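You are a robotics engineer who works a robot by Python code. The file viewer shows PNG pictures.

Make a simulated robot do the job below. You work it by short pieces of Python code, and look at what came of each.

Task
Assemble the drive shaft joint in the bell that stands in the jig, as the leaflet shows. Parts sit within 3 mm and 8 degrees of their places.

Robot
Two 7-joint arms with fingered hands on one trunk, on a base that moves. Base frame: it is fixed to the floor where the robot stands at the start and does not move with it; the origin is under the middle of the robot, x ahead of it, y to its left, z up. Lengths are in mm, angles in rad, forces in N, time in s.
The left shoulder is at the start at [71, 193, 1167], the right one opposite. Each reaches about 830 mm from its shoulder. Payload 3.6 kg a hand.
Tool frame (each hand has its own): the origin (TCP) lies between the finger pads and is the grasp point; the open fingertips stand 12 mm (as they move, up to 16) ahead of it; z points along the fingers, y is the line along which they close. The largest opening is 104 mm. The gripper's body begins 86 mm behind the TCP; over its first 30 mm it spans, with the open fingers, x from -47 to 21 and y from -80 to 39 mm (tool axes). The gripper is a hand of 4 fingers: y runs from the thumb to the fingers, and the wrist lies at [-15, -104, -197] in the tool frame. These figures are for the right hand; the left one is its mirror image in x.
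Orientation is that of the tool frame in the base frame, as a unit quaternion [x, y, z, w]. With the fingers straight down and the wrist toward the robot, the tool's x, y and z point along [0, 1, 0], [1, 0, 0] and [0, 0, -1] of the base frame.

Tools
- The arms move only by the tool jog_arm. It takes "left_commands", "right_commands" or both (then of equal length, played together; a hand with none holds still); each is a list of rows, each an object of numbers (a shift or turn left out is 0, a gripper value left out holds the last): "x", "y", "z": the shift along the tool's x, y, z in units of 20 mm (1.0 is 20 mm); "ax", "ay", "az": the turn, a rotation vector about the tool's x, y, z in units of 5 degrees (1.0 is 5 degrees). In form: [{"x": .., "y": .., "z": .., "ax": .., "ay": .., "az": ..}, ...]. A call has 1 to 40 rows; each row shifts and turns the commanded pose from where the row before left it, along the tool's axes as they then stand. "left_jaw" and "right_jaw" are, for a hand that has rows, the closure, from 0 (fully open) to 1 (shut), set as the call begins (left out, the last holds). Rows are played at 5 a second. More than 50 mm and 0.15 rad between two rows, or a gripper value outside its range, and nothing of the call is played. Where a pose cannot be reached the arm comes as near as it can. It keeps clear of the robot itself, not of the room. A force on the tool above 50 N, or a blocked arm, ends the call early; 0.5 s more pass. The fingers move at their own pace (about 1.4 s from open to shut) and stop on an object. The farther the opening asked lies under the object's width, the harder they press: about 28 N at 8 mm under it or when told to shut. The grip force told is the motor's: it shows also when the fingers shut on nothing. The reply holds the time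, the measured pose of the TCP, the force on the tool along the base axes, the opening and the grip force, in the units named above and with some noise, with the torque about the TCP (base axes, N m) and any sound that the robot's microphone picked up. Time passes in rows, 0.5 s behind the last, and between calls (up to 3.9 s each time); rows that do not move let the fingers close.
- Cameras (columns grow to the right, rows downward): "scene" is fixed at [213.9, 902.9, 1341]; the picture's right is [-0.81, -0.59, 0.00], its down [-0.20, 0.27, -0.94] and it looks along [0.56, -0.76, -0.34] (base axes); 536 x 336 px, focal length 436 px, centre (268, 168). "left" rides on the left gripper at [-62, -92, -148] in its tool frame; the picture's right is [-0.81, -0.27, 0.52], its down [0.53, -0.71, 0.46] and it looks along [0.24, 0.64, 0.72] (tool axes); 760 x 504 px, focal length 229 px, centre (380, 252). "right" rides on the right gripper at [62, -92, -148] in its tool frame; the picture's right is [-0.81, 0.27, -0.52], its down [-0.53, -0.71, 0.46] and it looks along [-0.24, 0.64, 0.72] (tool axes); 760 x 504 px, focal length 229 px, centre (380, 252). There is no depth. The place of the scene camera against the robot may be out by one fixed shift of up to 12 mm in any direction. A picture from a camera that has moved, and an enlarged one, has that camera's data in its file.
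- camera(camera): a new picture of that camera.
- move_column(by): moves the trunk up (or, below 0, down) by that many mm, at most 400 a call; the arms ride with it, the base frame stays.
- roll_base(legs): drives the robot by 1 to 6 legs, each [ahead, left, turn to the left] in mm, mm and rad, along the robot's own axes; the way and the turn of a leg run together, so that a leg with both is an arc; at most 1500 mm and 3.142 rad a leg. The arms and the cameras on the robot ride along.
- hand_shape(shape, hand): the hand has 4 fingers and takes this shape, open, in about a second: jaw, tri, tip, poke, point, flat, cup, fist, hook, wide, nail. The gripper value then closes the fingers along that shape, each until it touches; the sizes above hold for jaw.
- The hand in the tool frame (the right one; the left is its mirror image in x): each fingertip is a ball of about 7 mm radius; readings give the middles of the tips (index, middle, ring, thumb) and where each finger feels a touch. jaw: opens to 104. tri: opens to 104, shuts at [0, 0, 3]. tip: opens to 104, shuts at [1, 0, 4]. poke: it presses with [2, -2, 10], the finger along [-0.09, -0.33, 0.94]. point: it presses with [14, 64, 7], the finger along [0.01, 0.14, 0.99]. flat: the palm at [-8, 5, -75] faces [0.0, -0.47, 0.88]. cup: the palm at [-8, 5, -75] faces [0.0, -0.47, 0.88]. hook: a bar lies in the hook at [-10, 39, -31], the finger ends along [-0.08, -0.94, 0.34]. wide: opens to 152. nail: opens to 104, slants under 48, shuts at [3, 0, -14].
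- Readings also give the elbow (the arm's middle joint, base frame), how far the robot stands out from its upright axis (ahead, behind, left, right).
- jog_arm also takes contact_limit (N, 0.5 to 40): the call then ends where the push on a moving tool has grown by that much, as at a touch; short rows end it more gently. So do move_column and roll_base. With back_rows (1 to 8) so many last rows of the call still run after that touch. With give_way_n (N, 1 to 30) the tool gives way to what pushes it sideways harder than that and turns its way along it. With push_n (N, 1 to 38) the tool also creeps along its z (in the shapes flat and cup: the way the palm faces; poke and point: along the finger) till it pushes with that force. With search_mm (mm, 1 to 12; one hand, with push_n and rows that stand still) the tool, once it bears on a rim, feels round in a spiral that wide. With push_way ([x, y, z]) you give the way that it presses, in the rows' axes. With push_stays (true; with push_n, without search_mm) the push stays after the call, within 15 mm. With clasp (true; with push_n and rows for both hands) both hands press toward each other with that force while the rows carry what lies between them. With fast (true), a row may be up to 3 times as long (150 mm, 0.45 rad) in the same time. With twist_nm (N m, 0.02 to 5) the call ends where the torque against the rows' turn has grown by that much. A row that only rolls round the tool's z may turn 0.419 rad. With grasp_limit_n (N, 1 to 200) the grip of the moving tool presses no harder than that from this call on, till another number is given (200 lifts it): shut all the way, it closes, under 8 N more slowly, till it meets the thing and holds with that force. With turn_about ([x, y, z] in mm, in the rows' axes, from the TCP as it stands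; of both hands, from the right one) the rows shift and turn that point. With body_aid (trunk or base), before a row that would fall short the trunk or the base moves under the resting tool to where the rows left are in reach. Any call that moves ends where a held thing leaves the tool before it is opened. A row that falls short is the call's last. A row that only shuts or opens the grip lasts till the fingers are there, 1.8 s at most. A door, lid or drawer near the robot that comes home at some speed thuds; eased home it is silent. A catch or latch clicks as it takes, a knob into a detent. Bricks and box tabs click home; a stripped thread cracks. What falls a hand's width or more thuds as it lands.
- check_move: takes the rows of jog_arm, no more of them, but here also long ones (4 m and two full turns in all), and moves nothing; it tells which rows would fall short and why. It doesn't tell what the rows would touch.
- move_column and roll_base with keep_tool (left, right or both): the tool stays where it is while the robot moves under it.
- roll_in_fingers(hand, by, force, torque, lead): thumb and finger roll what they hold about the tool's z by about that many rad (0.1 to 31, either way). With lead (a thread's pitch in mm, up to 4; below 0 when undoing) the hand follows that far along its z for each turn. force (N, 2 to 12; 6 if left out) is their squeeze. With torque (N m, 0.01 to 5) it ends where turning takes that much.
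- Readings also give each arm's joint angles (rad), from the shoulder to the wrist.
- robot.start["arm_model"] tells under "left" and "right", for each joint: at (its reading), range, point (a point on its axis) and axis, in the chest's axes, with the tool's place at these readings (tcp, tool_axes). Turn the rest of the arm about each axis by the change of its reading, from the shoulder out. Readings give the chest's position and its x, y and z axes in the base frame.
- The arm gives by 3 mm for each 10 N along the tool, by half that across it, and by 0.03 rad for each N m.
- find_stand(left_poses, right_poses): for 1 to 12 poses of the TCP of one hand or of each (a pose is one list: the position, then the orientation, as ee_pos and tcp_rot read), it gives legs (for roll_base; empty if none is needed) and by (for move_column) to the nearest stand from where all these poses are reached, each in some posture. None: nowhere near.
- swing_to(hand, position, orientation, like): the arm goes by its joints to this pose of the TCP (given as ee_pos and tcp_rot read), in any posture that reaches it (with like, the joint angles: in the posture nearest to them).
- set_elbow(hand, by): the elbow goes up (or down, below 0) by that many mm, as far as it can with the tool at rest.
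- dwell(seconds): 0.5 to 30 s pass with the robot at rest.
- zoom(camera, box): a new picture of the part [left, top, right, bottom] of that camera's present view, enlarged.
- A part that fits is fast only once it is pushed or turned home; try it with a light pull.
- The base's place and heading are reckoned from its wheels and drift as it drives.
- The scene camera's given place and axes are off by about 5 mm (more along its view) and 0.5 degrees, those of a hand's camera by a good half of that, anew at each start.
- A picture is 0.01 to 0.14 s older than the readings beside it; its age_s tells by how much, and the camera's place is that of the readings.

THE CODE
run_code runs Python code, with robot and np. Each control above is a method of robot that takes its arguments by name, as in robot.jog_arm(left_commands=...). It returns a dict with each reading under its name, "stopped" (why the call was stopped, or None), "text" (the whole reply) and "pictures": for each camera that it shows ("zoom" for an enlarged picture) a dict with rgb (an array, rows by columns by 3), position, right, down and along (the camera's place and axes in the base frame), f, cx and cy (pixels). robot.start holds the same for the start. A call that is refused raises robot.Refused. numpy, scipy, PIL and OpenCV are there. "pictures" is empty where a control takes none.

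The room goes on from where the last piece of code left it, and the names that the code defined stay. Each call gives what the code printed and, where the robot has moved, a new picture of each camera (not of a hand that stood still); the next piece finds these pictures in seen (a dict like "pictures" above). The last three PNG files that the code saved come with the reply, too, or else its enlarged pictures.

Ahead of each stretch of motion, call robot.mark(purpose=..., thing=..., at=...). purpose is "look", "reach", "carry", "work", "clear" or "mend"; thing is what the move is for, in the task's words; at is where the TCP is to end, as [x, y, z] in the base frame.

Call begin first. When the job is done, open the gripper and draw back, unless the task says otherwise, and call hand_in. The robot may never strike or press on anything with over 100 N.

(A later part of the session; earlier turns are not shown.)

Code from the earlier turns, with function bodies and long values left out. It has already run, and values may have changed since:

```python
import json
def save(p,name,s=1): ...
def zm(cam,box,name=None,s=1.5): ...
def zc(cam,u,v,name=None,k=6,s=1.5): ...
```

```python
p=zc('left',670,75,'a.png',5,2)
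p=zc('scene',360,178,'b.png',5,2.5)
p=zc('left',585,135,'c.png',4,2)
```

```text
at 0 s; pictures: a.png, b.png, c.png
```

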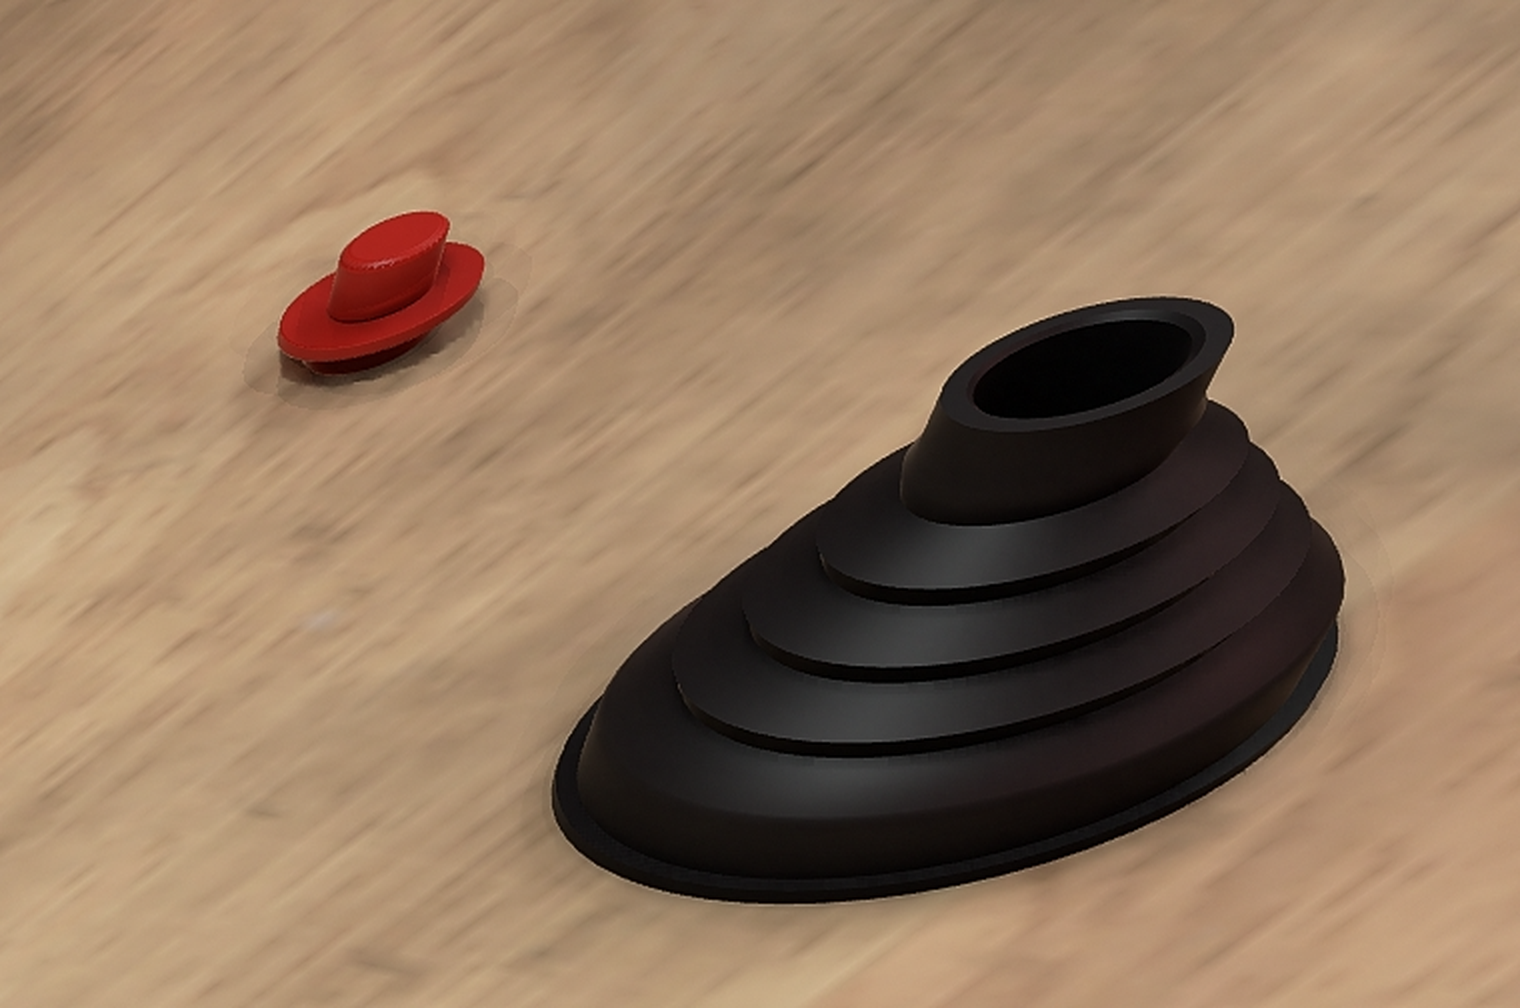

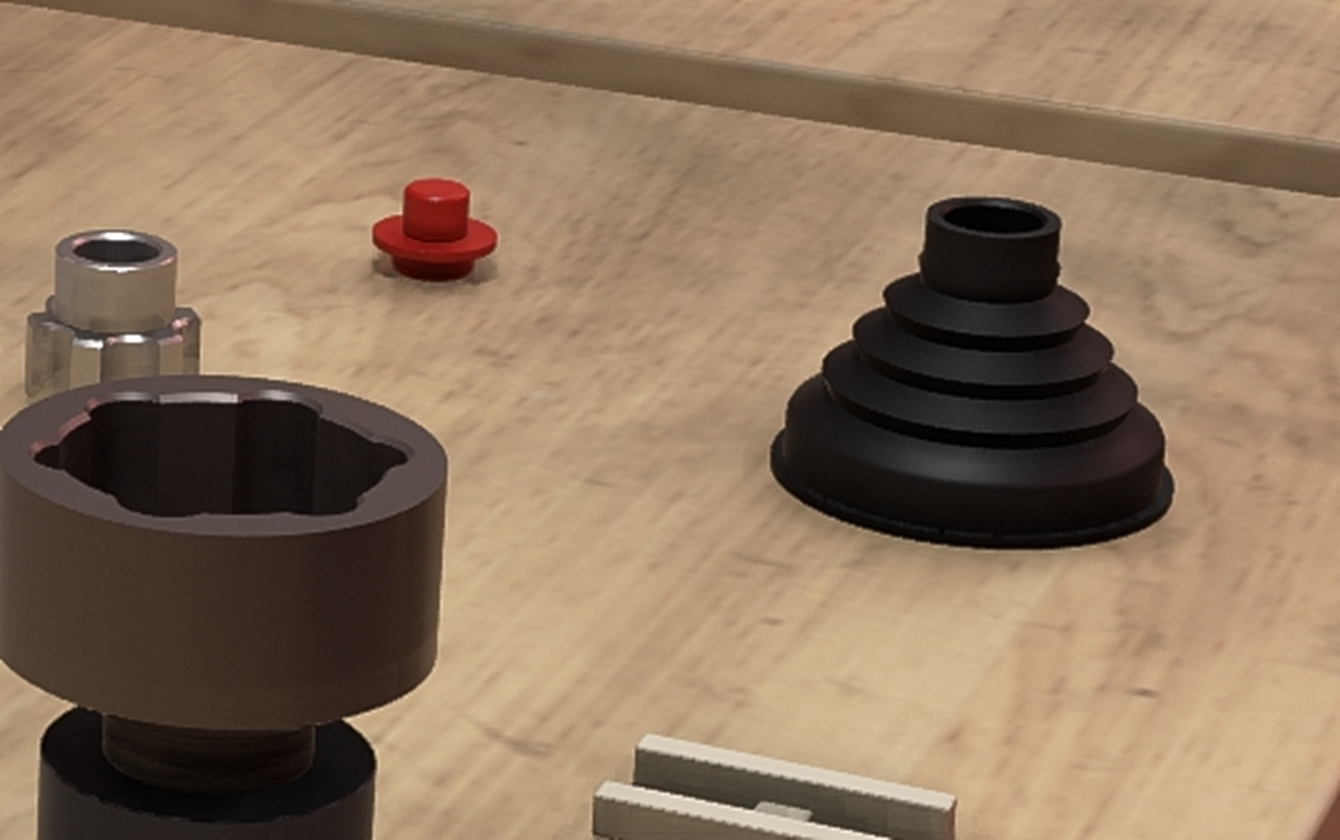

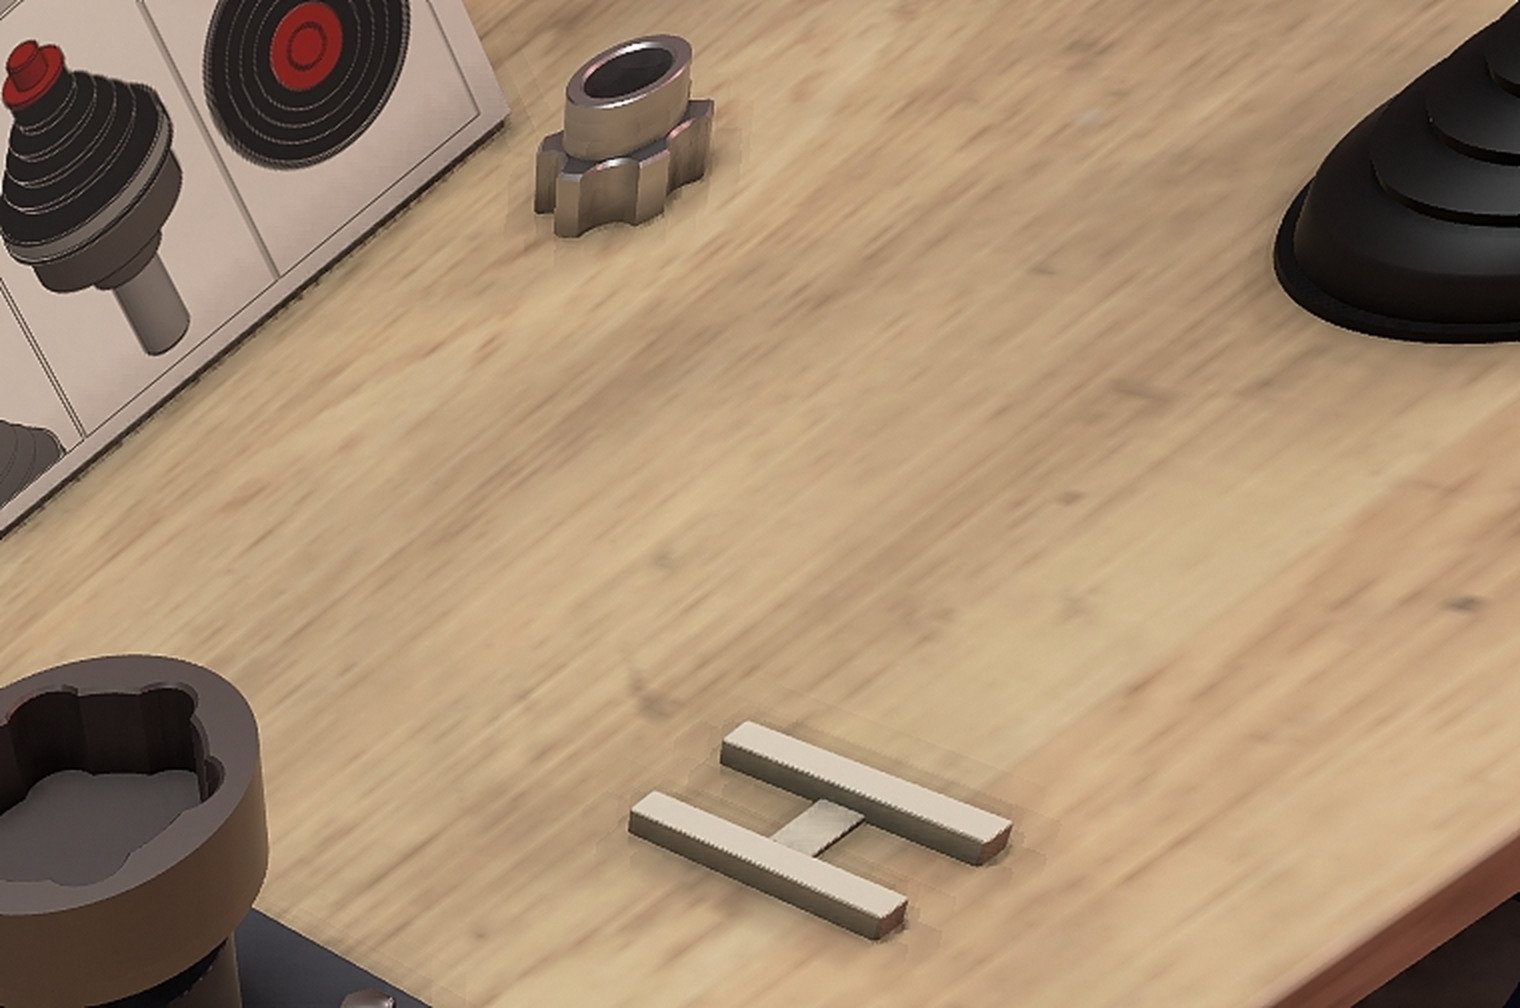

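```python
import cv2
from scipy.spatial.transform import Rotation as Rot
from scipy.optimize import least_squares
from scipy import ndimage as ndi
def ray(p,u,v):
    d=np.array(p['along'])+np.array(p['right'])*(u-p['cx'])/p['f']+np.array(p['down'])*(v-p['cy'])/p['f']
    return np.array(p['position'],float), d/np.linalg.norm(d)
def proj(p,X):
    X=np.asarray(X,float)-np.array(p['position'])
    z=X@np.array(p['along'])
    return np.stack([p['cx']+p['f']*(X@np.array(p['right']))/z, p['cy']+p['f']*(X@np.array(p['down']))/z],-1)
def tri(obs):
    A=np.zeros((3,3));b=np.zeros(3);R=[]
    for p,u,v in obs:
        o,d=ray(p,u,v);M=np.eye(3)-np.outer(d,d);A+=M;b+=M@o;R.append((o,M))
    X=np.linalg.solve(A,b)
    return X,[round(float(np.linalg.norm(M@(X-o))),2) for o,M in R]
def onz(p,u,v,z):
    o,d=ray(p,u,v); return o+d*(z-o[2])/d[2]
np.set_printoptions(precision=2,suppress=True,linewidth=150)
P0=robot.start['pictures'];S,L,R_=P0['scene'],P0['left'],P0['right']
def z2(u0,v0,k,s,x,y,scene=False):
    W,H=(536,336) if scene else (760,504)
    return (u0+(x-W*s/2)/(k*s), v0+(y-H*s/2)/(k*s))
r=lambda x,y:(R_,*z2(312,228,6,2,x,y)); l=lambda x,y:(L,*z2(505,190,6,2,x,y)); s=lambda x,y:(S,*z2(322,205,4.2,2.5,x,y,True))
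print('rim',tri([r(797,388),l(692,265),s(692,167)]),tri([r(797,388),l(692,265)]))
print('bolt near-left',tri([r(350,706),l(694,928),s(751,746)]),tri([r(350,706),l(694,928)]))
print('bolt far-left',tri([r(497,446),l(432,728),s(435,670)]),tri([r(497,446),l(432,728)]))
print('bolt near-right',tri([r(788,902),l(1130,598),s(900,575)]),tri([r(788,902),l(1130,598)]))
for n,o in dict(cage=[(S,184,260),(R_,233,145),(L,384,231)],band=[(S,89,260),(R_,230,98)],ring=[(S,307,252),(R_,249,226),(L,467,242)],
  race=[(S,315.5,164),(L,569,81)],plug=[(S,341,160),(L,633,48)],boot=[(S,386,162),(L,703,61)],H=[(S,368,208),(L,593,175),(R_,345,288)],
  ball=[(S,263,292),(R_,162,181),(L,403,287)]).items(): print(n,tri(o))
print(json.dumps(robot.start['arm_model'],default=lambda a:np.asarray(a).tolist()))
p=zc('right',312,228); print({a:b for a,b in p.items() if a!='rgb'})
```

```text
rim (array([678.  ,  51.74, 970.36]), [2.12, 4.75, 4.57]) (array([671.38,  53.23, 981.34]), [1.65, 1.65])
bolt near-left (array([635.26,  94.68, 857.08]), [2.08, 5.8, 5.69]) (array([630.82,  95.33, 869.93]), [2.45, 2.45])
bolt far-left (array([710.57, 105.05, 857.28]), [2.28, 5.56, 5.76]) (array([703.78, 105.47, 871.14]), [2.04, 2.04])
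bolt near-right (array([648.19,  -1.22, 856.83]), [1.71, 5.76, 6.03]) (array([645.07,   0.99, 867.48]), [2.42, 2.42])
cage (array([842.11, 355.73, 848.88]), [6.46, 3.25, 6.49])
band (array([996.57, 479.93, 851.22]), [3.79, 3.79])
ring (array([646.19, 174.65, 849.07]), [5.01, 3.39, 7.02])
race (array([ 880.94, -258.86,  883.36]), [4.15, 4.15])
plug (array([ 863.37, -400.01,  863.98]), [6.59, 6.59])
boot (array([ 679.84, -338.23,  909.16]), [5.55, 5.55])
H (array([ 628.51, -107.25,  852.82]), [3.2, 3.98, 1.57])
ball (array([625.09, 363.21, 860.37]), [3.54, 0.5, 3.78])
{"left": {"at": [0.43912, 2.01114, 0.66933, 2.06211, 1.83137, -1.34862, 0.74368], "range": [[-1.15192, 2.96706], [-0.40143, 2.56563], [-2.56563, 2.56563], [0.03491, 2.51327], [-2.86234, 2.86234], [-2.00713, 2.00713], [-3.00197, 3.00197]], "point": [[20.0, 124.6, 0.0], [20.0, 192.6, 0.0], [3.0, 277.3, 36.1], [-22.8, 467.1, 144.9], [25.2, 425.9, 218.0], [123.3, 296.7, 327.7], [173.3, 296.7, 304.6]], "axis": [[0.0, -1.0, 0.0], [0.9051, 0.0, 0.4251], [0.1812, -0.9046, -0.3858], [0.8632, 0.3342, -0.3783], [-0.501, 0.6599, -0.56], [-0.2828, -0.7363, -0.6147], [-0.9083, -0.0005, 0.4184]], "slides": [false, false, false, false, false, false, false], "tcp": [308.7, 281.8, 203.4], "tool_axes": [[-0.0006, 1.0, -0.0003], [0.8807, 0.0007, 0.4736], [0.4736, 0.0, -0.8807]]}, "right": {"at": [2.49966, 0.46321, -1.07442, 1.92196, -1.61862, 2.00992, -1.74097], "range": [[-1.15192, 2.96706], [-0.40143, 2.56563], [-2.56563, 2.56563], [0.03491, 2.51327], [-2.86234, 2.86234], [-2.00713, 2.00713], [-3.00197, 3.00197]], "point": [[20.0, -124.6, 0.0], [20.0, -192.6, 0.0], [70.1, -234.4, 67.1], [182.9, -309.1, 241.0], [166.4, -231.2, 295.9], [103.5, -56.4, 357.9], [153.4, -56.5, 334.9]], "axis": [[0.0, -1.0, 0.0], [0.8009, 0.0, -0.5988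], [0.5357, -0.4468, 0.7165], [-0.8317, -0.4261, 0.3561], [-0.3216, 0.8923, 0.3167], [-0.4124, 0.1691, -0.8952], [0.9082, -0.0006, -0.4185]], "slides": [false, false, false, false, false, false, false], "tcp": [288.8, -41.6, 233.6], "tool_axes": [[0.0005, 1.0, -0.0004], [0.8808, -0.0002, 0.4735], [0.4735, -0.0006, -0.8808]]}}
{'position': array([ 324.9,   19.7, 1392.8]), 'right': array([ 0.27, -0.81,  0.52]), 'down': array([-0.71, -0.53, -0.46]), 'along': array([ 0.65, -0.24, -0.72]), 'f': 1372.6, 'cx': 788.0, 'cy': 396.0, 'age_s': 0.027}
at 0 s; pictures: 017_zoom.png
```

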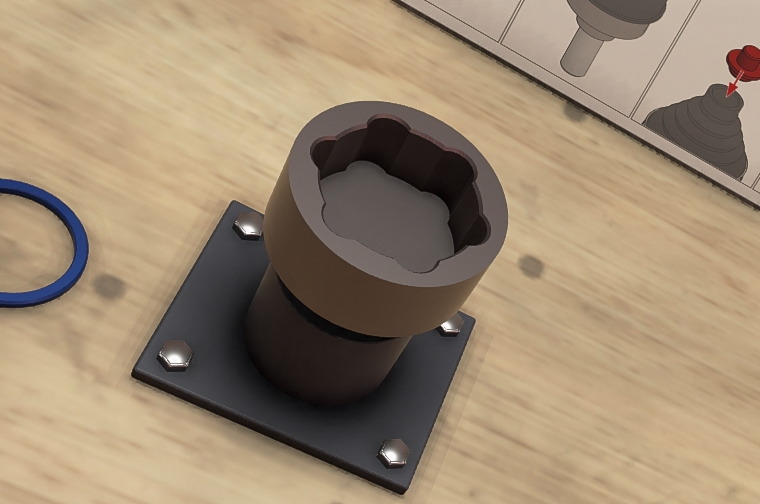

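```python
def grab(cam,k=3,boxes=None):
    W,H=(536,336) if cam=='scene' else (760,504)
    out=[]
    for i in range(k):
        for j in range(k):
            if boxes is not None and (i,j) not in boxes: continue
            out.append(zm(cam,[i*W/k,j*H/k,(i+1)*W/k,(j+1)*H/k]))
    return out
def topview(ps,z,x0,x1,y0,y1,res=1.0):
    # image: row = -x (far at top), col = -y
    xs=np.arange(x1,x0,-res); ys=np.arange(y1,y0,-res)
    X,Y=np.meshgrid(xs,ys,indexing='ij'); Pw=np.stack([X,Y,np.full_like(X,z)],-1)
    out=np.zeros(X.shape+(3,),np.uint8)
    if isinstance(ps,dict): ps=[ps]
    for p in ps:
        uv=proj(p,Pw)-0.5; H,W=p['rgb'].shape[:2]
        m=(uv[...,0]>=-0.5)&(uv[...,0]<=W-0.5)&(uv[...,1]>=-0.5)&(uv[...,1]<=H-0.5)&(((Pw-p['position'])@p['along'])>0)
        im=cv2.remap(p['rgb'],uv[...,0].astype(np.float32),uv[...,1].astype(np.float32),cv2.INTER_LINEAR,borderMode=cv2.BORDER_REPLICATE)
        out[m]=im[m]
    return out
def gridimg(im,x1,y1,res,step=100):
    im=im.copy()
    for x in range(int(np.floor(x1/step))*step,int(x1-im.shape[0]*res),-step):
        r_=int(round((x1-x)/res)); cv2.line(im,(0,r_),(im.shape[1],r_),(0,255,255),1); cv2.putText(im,str(x),(2,r_-2),0,0.45,(0,255,255),1)
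    for y in range(int(np.floor(y1/step))*step,int(y1-im.shape[1]*res),-step):
        c=int(round((y1-y)/res)); cv2.line(im,(c,0),(c,im.shape[0]),(0,255,255),1); cv2.putText(im,str(y),(c+2,12),0,0.45,(0,255,255),1)
    return im
G0={c:grab(c,4) for c in ['scene','left','right']}
for c,n in zip(G0,'abc'):
    save(gridimg(topview(G0[c],850,400,1150,-650,750),1150,750,1.0),n+'.png')
```

```text
at 0 s; pictures: a.png, b.png, c.png
```

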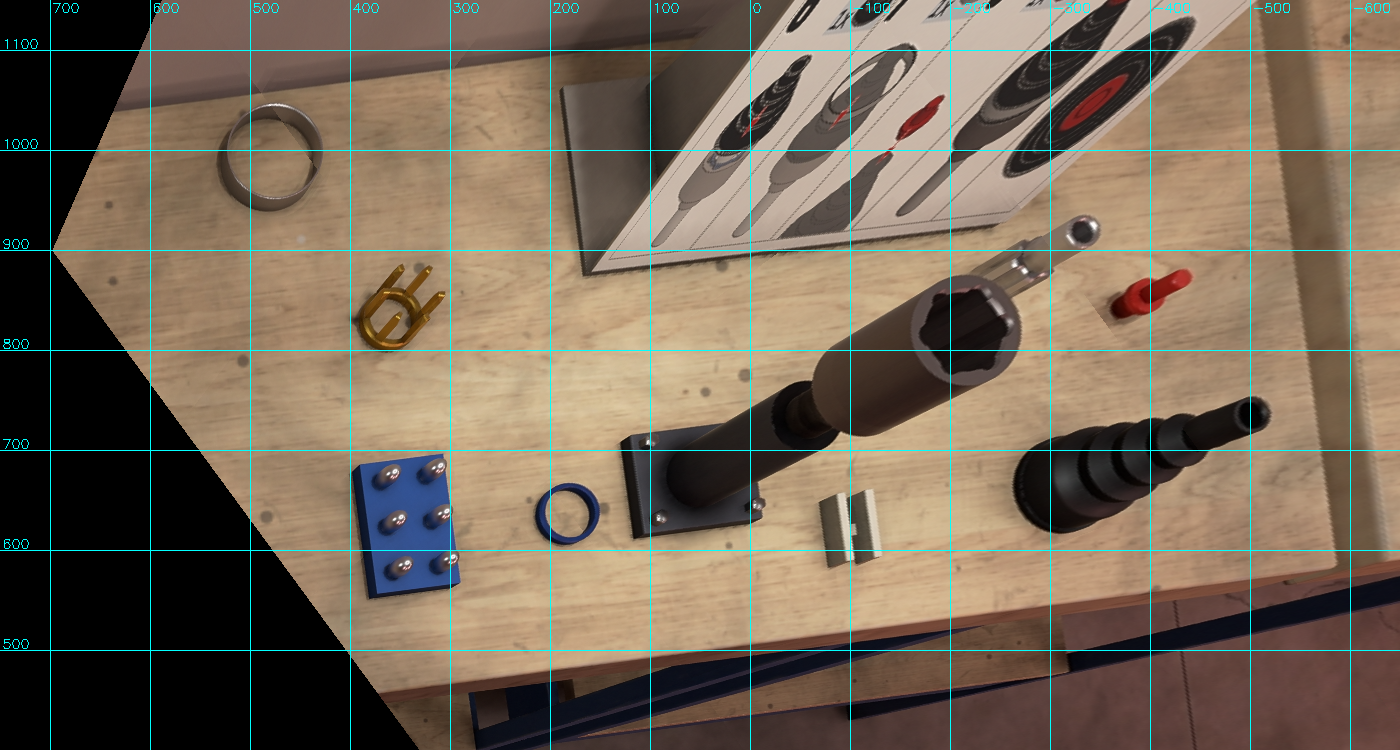

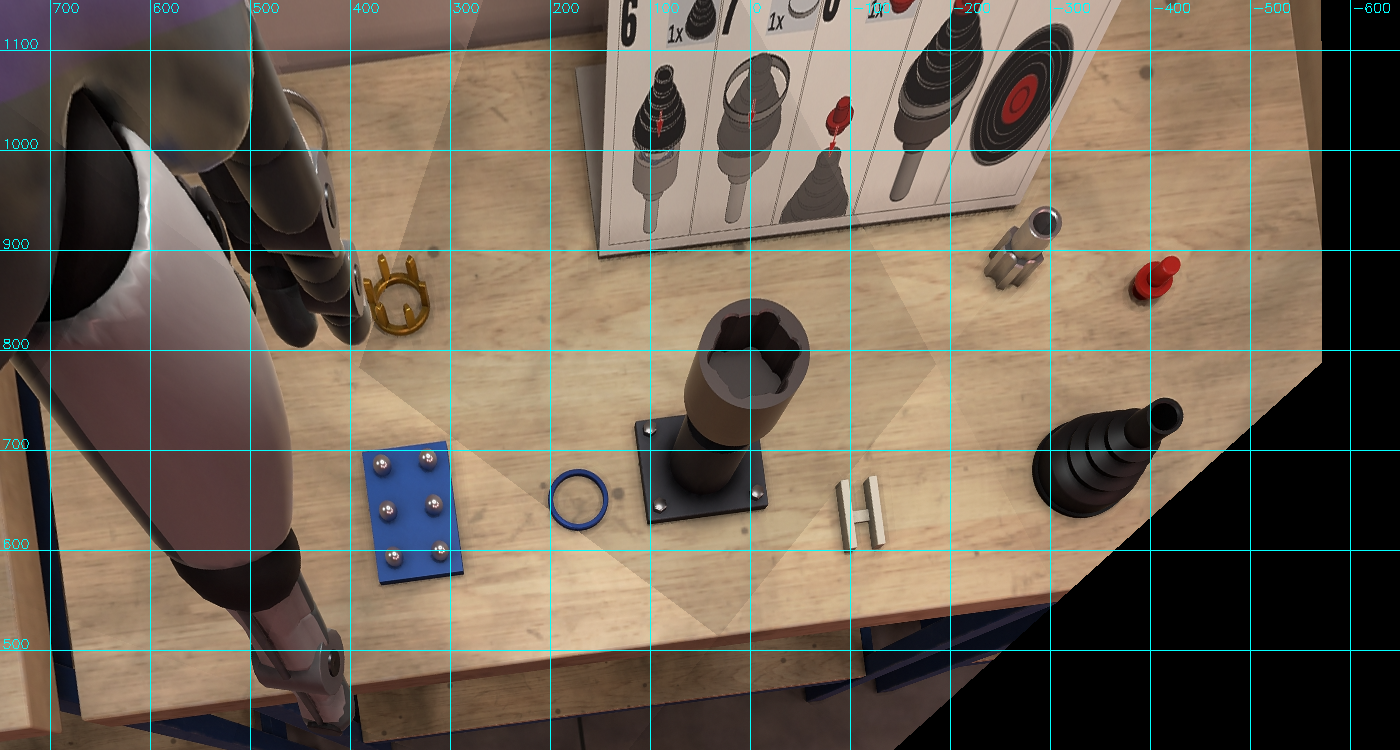

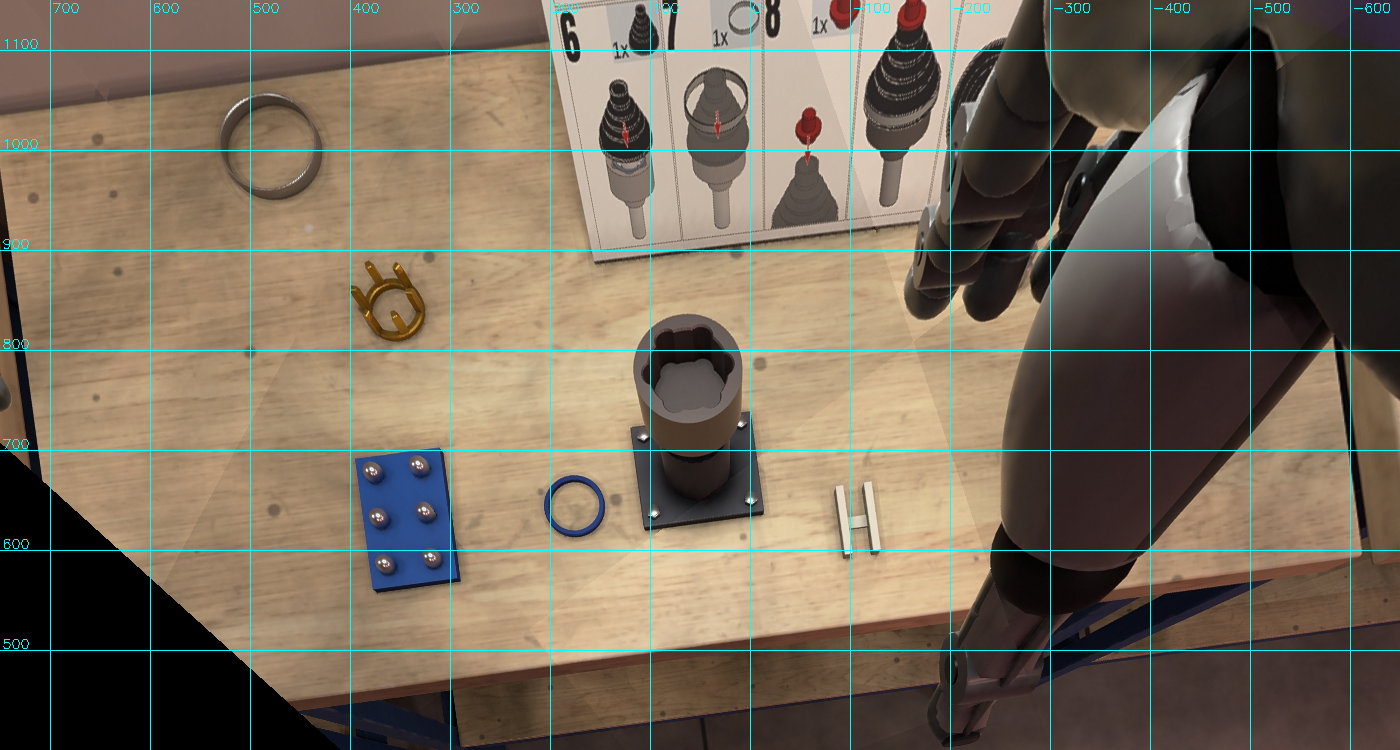

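```python
# ---- calibration framework
VIEWS={}   # name -> dict(cam, pics, stand)
CAL={'scene':np.zeros(6),'left':np.zeros(6),'right':np.zeros(6)}  # rot(deg) , trans(mm) in camera axes
STAND={0:np.zeros(3)}; VOFF={}; ZB=[850.0]; CUR=[0]
def corr(p,cam,stand=0,cal=None,st=None,vo=None):
    cal=CAL[cam] if cal is None else cal
    if vo is not None: cal=cal+vo
    A=np.stack([p['right'],p['down'],p['along']],1).astype(float)
    U,_,Vt=np.linalg.svd(A);A=U@Vt
    o=np.array(p['position'],float)+A@cal[3:]
    A=A@Rot.from_rotvec(np.radians(cal[:3])).as_matrix()
    if cam!='scene':
        st=STAND[stand] if st is None else st
        Rz=Rot.from_euler('z',st[2],degrees=True).as_matrix()
        o=Rz@o+np.array([st[0],st[1],0]);A=Rz@A
    q=dict(p);q.update(position=o,right=A[:,0],down=A[:,1],along=A[:,2]);return q
def addview(name,cam,pics):
    VIEWS[name]=dict(cam=cam,pics=pics if isinstance(pics,list) else [pics],stand=CUR[0]);VOFF[name]=np.zeros(6)
def V(name,i=None):
    v=VIEWS[name];ps=[corr(p,v['cam'],v['stand'],vo=VOFF[name]) for p in v['pics']]
    return ps if i is None else ps[i]
def norm_of(q,X):
    d=(X-q['position']);z=d@q['along'];return np.stack([d@q['right']/z,d@q['down']/z],-1)
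def hp(im):
    g=cv2.cvtColor(im,cv2.COLOR_RGB2GRAY).astype(np.float32);g=np.log(g+10)
    return cv2.GaussianBlur(g,(0,0),1.2)-cv2.GaussianBlur(g,(0,0),8)
def woodmask(im):
    h=cv2.cvtColor(cv2.GaussianBlur(im,(0,0),1),cv2.COLOR_RGB2HSV)
    return (h[...,0]>=10)&(h[...,0]<=24)&(h[...,1]>45)&(h[...,1]<135)&(h[...,2]>85)
BOX=(450,1100,-560,700)
MATCH={}
def match(a,b,srch=25,half=20,step=30,res=0.5,thr=0.72):
    x0,x1,y0,y1=BOX;z=ZB[0]
    pa,pb=V(a),V(b)
    A=topview(pa,z,*BOX,res);B=topview(pb,z,*BOX,res);ma,mb=woodmask(A),woodmask(B);A=hp(A);B=hp(B)
    h=int(half/res);s=int(srch/res);out=[]
    for i in range(h+s,A.shape[0]-h-s,int(step/res)):
        for j in range(h+s,A.shape[1]-h-s,int(step/res)):
            if ma[i-h-8:i+h+8,j-h-8:j+h+8].mean()<0.995: continue
            c=cv2.matchTemplate(B[i-h-s:i+h+s,j-h-s:j+h+s],A[i-h:i+h,j-h:j+h],cv2.TM_CCOEFF_NORMED)
            k=np.unravel_index(np.argmax(c),c.shape)
            if c[k]<thr or min(k)==0 or max(k)==2*s: continue
            ii,jj=i+k[0]-s,j+k[1]-s
            if mb[ii-h:ii+h,jj-h:jj+h].mean()<0.995: continue
            n=c[k[0]-1:k[0]+2,k[1]-1:k[1]+2].astype(float)
            g=np.array([n[2,1]-n[0,1],n[1,2]-n[1,0]])/2
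            Hh=np.array([[n[2,1]+n[0,1]-2*n[1,1],(n[2,2]+n[0,0]-n[0,2]-n[2,0])/4],[0,n[1,2]+n[1,0]-2*n[1,1]]]);Hh[1,0]=Hh[0,1]
            if np.linalg.det(Hh)<=0: continue
            d=-np.linalg.solve(Hh,g)
            if abs(d).max()>1.5: continue
            Xa=np.array([x1-i*res,y1-j*res,z]);Xb=np.array([x1-(ii+d[0])*res,y1-(jj+d[1])*res,z])
            out.append(np.r_[norm_of(pa[0],Xa),norm_of(pb[0],Xb)])
    MATCH[(a,b)]=np.array(out).reshape(-1,4);return len(out)
def plane_pts(q,n,z):
    d=q['along'][None]+n[:,:1]*q['right'][None]+n[:,1:2]*q['down'][None]
    return q['position'][None]+d*((z-q['position'][2])/d[:,2:3])
EXTRA=[]
def BA(verbose=True):
    names=list(VIEWS);sts=[s for s in STAND if s!=0];cams=['scene','left','right']
    hn=[n for n in names if VIEWS[n]['cam']!='scene']
    x0=np.r_[ZB[0],np.concatenate([CAL[c] for c in cams]),np.concatenate([STAND[s] for s in sts]+[[]]),np.concatenate([VOFF[n] for n in hn])]
    def un(x):
        cal={c:x[1+6*i:7+6*i] for i,c in enumerate(cams)};st={0:np.zeros(3)};st.update({s:x[19+3*i:22+3*i] for i,s in enumerate(sts)})
        o=19+3*len(sts);vo={n:np.zeros(6) for n in names};vo.update({n:x[o+6*i:o+6*i+6] for i,n in enumerate(hn)});return x[0],cal,st,vo
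    def res(x,det=False):
        z,cal,st,vo=un(x)
        Q={n:corr(VIEWS[n]['pics'][0],VIEWS[n]['cam'],cal=cal[VIEWS[n]['cam']],st=st[VIEWS[n]['stand']],vo=vo[n]) for n in names}
        r=[];D={}
        for (a,b),m in MATCH.items():
            if len(m)==0: continue
            e=(plane_pts(Q[a],m[:,:2],z)-plane_pts(Q[b],m[:,2:],z))[:,:2];D[(a,b)]=np.median(np.abs(e),0)
            e=(e/np.array([0.3,0.5])).ravel();r.append(np.sign(e)*np.sqrt(np.log1p(e*e)))
        if det: return D
        r.append(cal['scene']/np.array([.4,.4,.4,8,8,10]))
        for c in cams[1:]: r.append(cal[c]/np.array([.25,.25,.25,2,2,3]))
        for s in sts: r.append(st[s]/np.array([10,10,1]))
        for n in hn: r.append(vo[n]/np.array([.06,.06,.06,.3,.3,.3]))
        for f in EXTRA: r.append(np.ravel(f(z,cal,st,Q)))
        return np.concatenate(r)
    sol=least_squares(res,x0,x_scale='jac',max_nfev=60)
    z,cal,st,vo=un(sol.x);ZB[0]=z;CAL.update(cal);STAND.update(st);VOFF.update(vo)
    sd=np.sqrt(np.diag(np.linalg.pinv(sol.jac.T@sol.jac)))
    if verbose:
        print('z',round(z,2),'+-',round(sd[0],2))
        for i,c in enumerate(cams):print(c,CAL[c],'+-',sd[1+6*i:7+6*i])
        print({s:STAND[s] for s in sts})
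        if verbose>1:
            for k,v in res(sol.x,True).items():print(k,len(MATCH[k]),v)
            for n in hn: print(n,VOFF[n])
for c,n in [('scene','S0'),('left','L0'),('right','R0')]: addview(n,c,G0[c])
for a,b in [('S0','L0'),('S0','R0'),('L0','R0')]: print(match(a,b))
BA(2)
for a,b in [('S0','L0'),('S0','R0'),('L0','R0')]: print(match(a,b,srch=5,step=20))
BA(2)
def Rdown(yaw,tilt=0):
    # yaw (deg): direction of tool y in the base xy plane; tilt about tool x
    return Rot.from_euler('z',yaw,degrees=True)*Rot.from_quat([0.70710678,0.70710678,0,0])*Rot.from_euler('x',tilt,degrees=True)
def pose(p,yaw,tilt=0): return list(map(float,p))+list(map(float,Rdown(yaw,tilt).as_quat()))
LP=[pose([838,358,865],0),pose([630,350,865],0),pose([675,52,980],-20),pose([675,52,1080],-20),pose([645,175,860],0)]
RP=[pose([875,-255,875],0),pose([850,-385,865],0),pose([675,-320,910],0),pose([675,52,980],20),pose([675,52,1100],20)]
print(robot.find_stand(left_poses=LP,right_poses=RP))
print(robot.find_stand(left_poses=LP+[pose([995,480,855],20)],right_poses=RP))
```

```text
169
192
155
z 848.76 +- 5.24
scene [ 0.2  -0.09  0.05 -0.73 -3.78  7.18] +- [0.01 0.15 0.05 4.16 2.98 5.96]
left [-0.04 -0.03  0.    0.45  2.   -3.5 ] +- [0.1  0.09 0.12 1.54 1.5  2.03]
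right [-0.1   0.13  0.07  0.63 -1.56  3.55] +- [0.1  0.09 0.12 1.72 1.52 2.02]
{}
('S0', 'L0') 169 [0.03 0.07]
('S0', 'R0') 192 [0.03 0.06]
('L0', 'R0') 155 [0.02 0.05]
L0 [-0.   -0.    0.    0.01  0.04 -0.03]
R0 [-0.01  0.01  0.    0.01 -0.04  0.04]
439
456
368
z 850.34 +- 5.24
scene [ 0.2  -0.08  0.06  0.16 -4.63  8.96] +- [0.01 0.15 0.05 4.15 2.97 5.94]
left [-0.03 -0.03  0.01  0.59  1.84 -3.64] +- [0.1  0.09 0.12 1.54 1.5  2.03]
right [-0.1   0.14  0.08  0.33 -1.68  3.43] +- [0.1  0.09 0.12 1.72 1.51 2.02]
{}
('S0', 'L0') 439 [0.02 0.04]
('S0', 'R0') 456 [0.01 0.04]
('L0', 'R0') 368 [0.01 0.05]
L0 [-0.   -0.    0.    0.01  0.04 -0.04]
R0 [-0.01  0.01  0.    0.01 -0.04  0.03]
{'stopped': None, 'text': 'legs: [[225.0, 0.0, 0.0]]\nby: 0.0', 'legs': [[225.0, 0.0, 0.0]], 'by': 0.0, 'pictures': {}}
{'stopped': None, 'text': 'legs: None\nby: None', 'legs': None, 'by': None, 'pictures': {}}
at 0 s; pictures: scene
```

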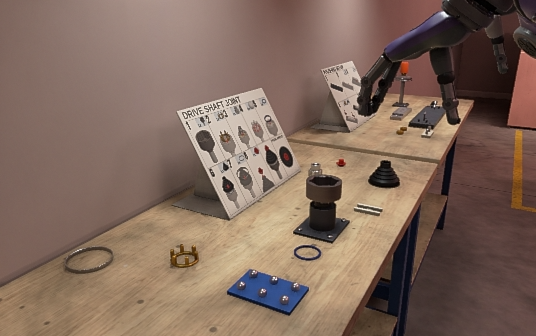

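```python
LAST={'scene':'S0','left':'L0','right':'R0'}
def look(cam,X,k=6,view=None):
    """enlarged picture centred on world point X, with corrected camera data"""
    view=view or LAST[cam]
    q=V(view,0); W,H=(536,336) if cam=='scene' else (760,504); f0=436.5 if cam=='scene' else 228.8
    n=norm_of(q,np.array(X,float)); p=zc(cam,W/2+f0*n[0],H/2+f0*n[1],None,k)
    p=dict(p);p['view']=view;p['cam']=cam;return p
def C(p):
    v=VIEWS[p['view']];q=dict(p);r0=v['pics'][0]
    for k in ['position','right','down','along']: q[k]=r0[k]
    return corr(q,v['cam'],v['stand'],vo=VOFF[p['view']])
def circ(c,r,a=None):
    a=np.linspace(0,2*np.pi,120,endpoint=False) if a is None else a
    return np.stack([c[0]+r*np.cos(a),c[1]+r*np.sin(a),np.full_like(a,c[2])],-1)
def samp(p,uv):
    if '_b' not in p: p['_b']=cv2.GaussianBlur(p['rgb'].astype(np.float32),(0,0),0.8)
    return cv2.remap(p['_b'],(uv[...,0]-0.5).astype(np.float32),(uv[...,1]-0.5).astype(np.float32),cv2.INTER_LINEAR,borderMode=cv2.BORDER_REPLICATE)
def fitcurve(ps,fn,x0,ws=(10,6,4,3),gmin=4,fix=(),show=None,sc=0.7):
    """fn(x,q)-> (pts, pts_eps) 3D; fit to strongest edges"""
    x=np.array(x0,float);qs=[C(p) for p in ps];free=[i for i in range(len(x)) if i not in fix]
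    for w in ws:
        obs=[]
        for p,q in zip(ps,qs):
            A,B=fn(x,q);a=proj(q,A);t=proj(q,B)-a;t/=np.linalg.norm(t,axis=1)[:,None]+1e-12;n=np.stack([t[:,1],-t[:,0]],1)
            s=np.arange(-w,w+.01,.25);uv=a[:,None]+n[:,None]*s[None,:,None]
            g=np.linalg.norm(samp(p,uv+n[:,None]*.7)-samp(p,uv-n[:,None]*.7),axis=-1)
            k=np.argmax(g*np.exp(-(s/w)**2*0.3),1);gm=g[np.arange(len(k)),k]
            H,W=p['rgb'].shape[:2]
            ok=(gm>gmin)&(k>0)&(k<len(s)-1)&(a[:,0]>2)&(a[:,0]<W-2)&(a[:,1]>2)&(a[:,1]<H-2)
            obs.append((ok,a+n*s[k][:,None],n))
        def res(y):
            xx=x.copy();xx[free]=y
            return np.concatenate([((proj(q,fn(xx,q)[0])-e)*n).sum(1)[ok] for q,(ok,e,n) in zip(qs,obs)])
        sol=least_squares(res,x[free],loss='cauchy',f_scale=max(sc,w/6));x[free]=sol.x
    if show: overlay(ps,lambda q:[fn(x,q)[0]],show)
    return x,round(float(np.median(abs(sol.fun))),2),len(sol.fun)
def overlay(ps,fn,name,size=620,pad=25,center=None):
    ims=[]
    for p in ps:
        q=C(p);cur=[proj(q,c) for c in fn(q)];al=np.concatenate(cur);c=(al.min(0)+al.max(0))/2;h=(al.max(0)-al.min(0)).max()/2+pad
        s=size/(2*h);M=np.array([[s,0,size/2-(c[0]-.5)*s-.5],[0,s,size/2-(c[1]-.5)*s-.5]])
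        im=cv2.warpAffine(p['rgb'],M,(size,size),flags=cv2.INTER_CUBIC)
        im=(255*(im/255.)**0.75).astype(np.uint8)
        for ci,cu in enumerate(cur):
            col=[(0,255,0),(255,0,255),(0,255,255),(255,255,0)][ci%4]
            for u in cu: cv2.circle(im,tuple(int(v) for v in np.round(((u-c)*s+size/2-.5)*16)),16,col,-1,cv2.LINE_AA,4)
        ims.append(im)
    save(np.concatenate(ims,1),name)
def fcirc(x,q,a=None):
    a=np.linspace(0,2*np.pi,120,endpoint=False) if a is None else a
    return circ(x[:3],x[3],a),circ(x[:3],x[3],a+0.01)
def rect(p,c,half,res=0.2,grid=10,gam=0.75):
    q=C(p);im=topview(q,c[2],c[0]-half,c[0]+half,c[1]-half,c[1]+half,res)
    im=(255*(im/255.)**gam).astype(np.uint8)
    if grid:
        for gx in np.arange(-(half//grid)*grid,half,grid):
            for gy in np.arange(-(half//grid)*grid,half,grid):
                cv2.circle(im,(int(round((half-gy)/res)),int(round((half-gx)/res))),3 if gx==0 and gy==0 else 1,(0,255,0),-1)
    return im
Bp=[look(c,[675,52,960]) for c in ['scene','left','right']]
r=lambda x,y:(C(dict(R_,view='R0')),*z2(312,228,6,2,x,y)); l=lambda x,y:(C(dict(L,view='L0')),*z2(505,190,6,2,x,y)); s=lambda x,y:(C(dict(S,view='S0')),*z2(322,205,4.2,2.5,x,y,True))
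X,e=tri([r(797,388),l(692,265),s(692,167)]);print(X,e)
bell,e,n=fitcurve(Bp,fcirc,[*X,41],show='a.png');print(bell,e,n)
save(np.concatenate([rect(p,bell[:3],50,1/6) for p in Bp],1),'b.png')
```

```text
[677.92  50.6  974.38] [0.93, 1.46, 1.03]
[679.07  50.68 975.15  41.92] 0.02 353
at 0 s; pictures: a.png, b.png
```

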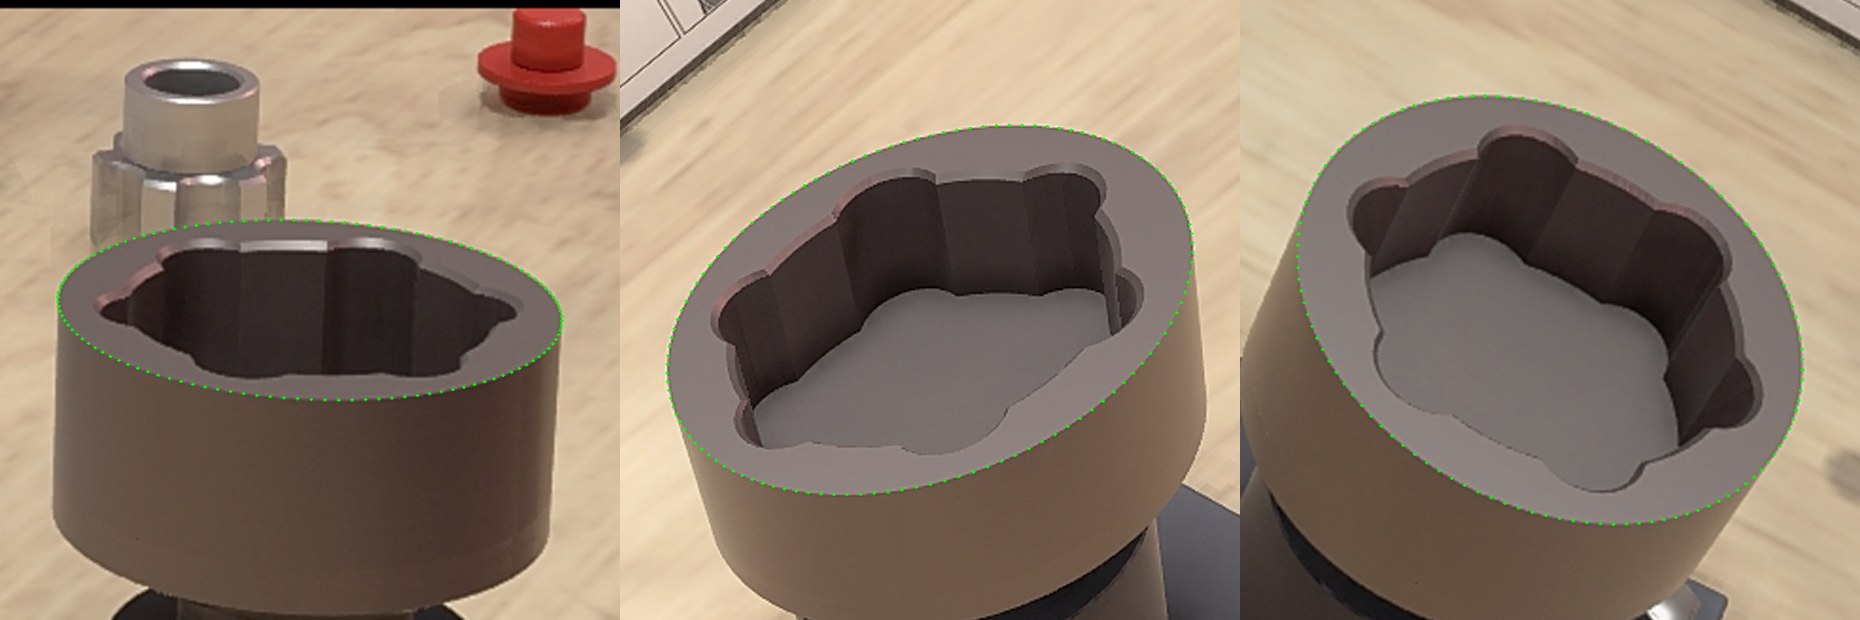

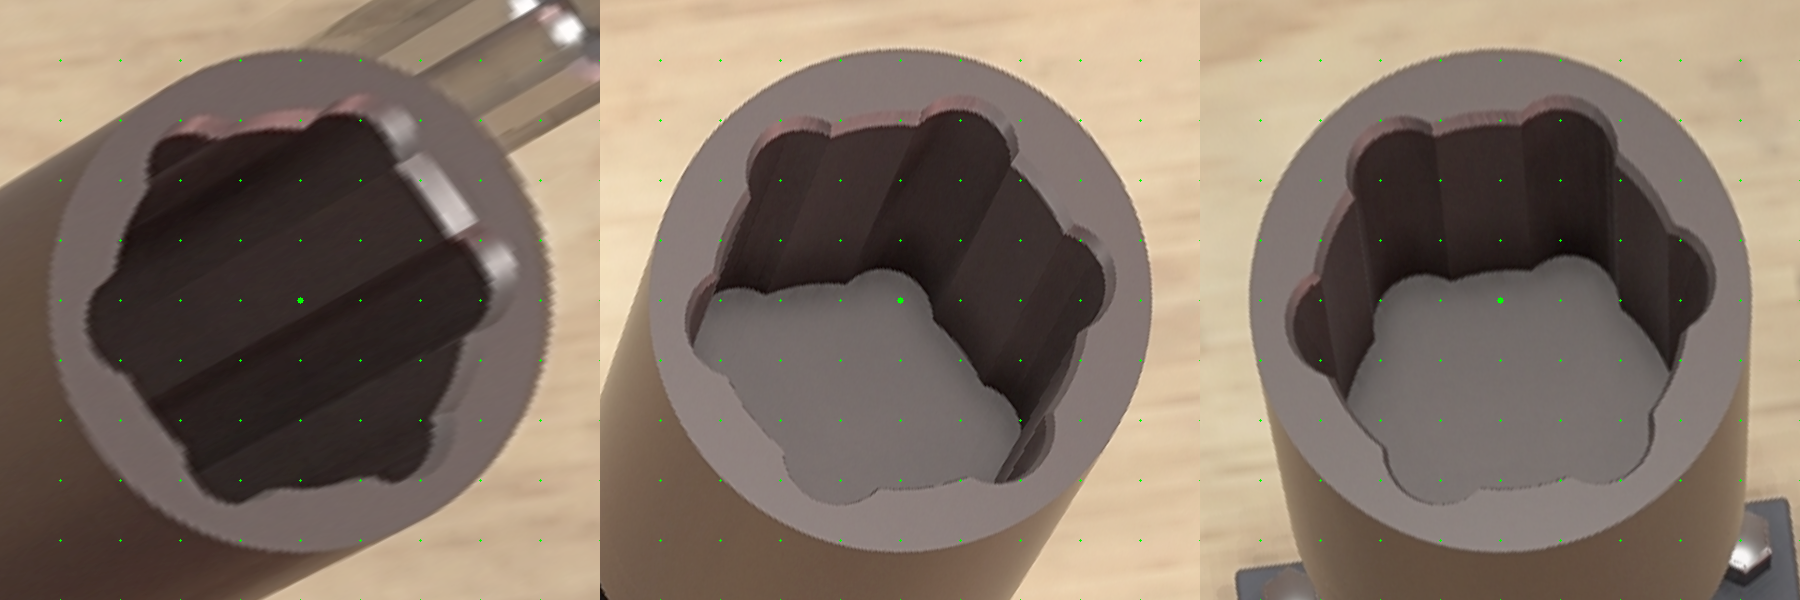

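```python
def bprof(c,z,Rb,Rg,rg,th,eps=0,ks=range(6)):
    pts=[]
    for k in ks:
        a=np.radians(th+60*k)
        pts.append(circ([c[0]+Rg*np.cos(a),c[1]+Rg*np.sin(a),z],rg,a+np.radians(np.linspace(-48,48,13))+eps))
        pts.append(circ([c[0],c[1],z],Rb,a+np.radians(np.linspace(19,41,8))+eps))
    return np.concatenate(pts)
f=lambda x,q:(bprof(bell,x[0],*x[1:]),bprof(bell,x[0],*x[1:],eps=.01))
x,e,n=fitcurve(Bp[1:],f,[bell[2],31.5,26,9.8,37.3],ws=(3,2,2),fix=(0,),gmin=3,show='a.png');print('top',x,e,n)
f=lambda x,q:(bprof(bell,x[0],*x[1:],ks=[5,0])[:-8],bprof(bell,x[0],*x[1:],eps=.01,ks=[5,0])[:-8])
x,e,n=fitcurve(Bp[1:],f,[bell[2]-29,30.3,26,8.5,37.3],ws=(12,8,4,3),gmin=3,show='b.png');print('floor',x,e,n)
Cp=[look(c,[842,356,860]) for c in ['scene','left','right']]
save(np.concatenate([np.concatenate([rect(p,[842,356,z],45,0.18) for p in Cp],1) for z in (854,872)],0),'c.png')
```

```text
top [975.15  31.65  26.7    9.51  37.6 ] 0.02 250
floor [945.    30.71  26.23   9.08  37.55] 0.03 66
at 0 s; pictures: a.png, b.png, c.png
```

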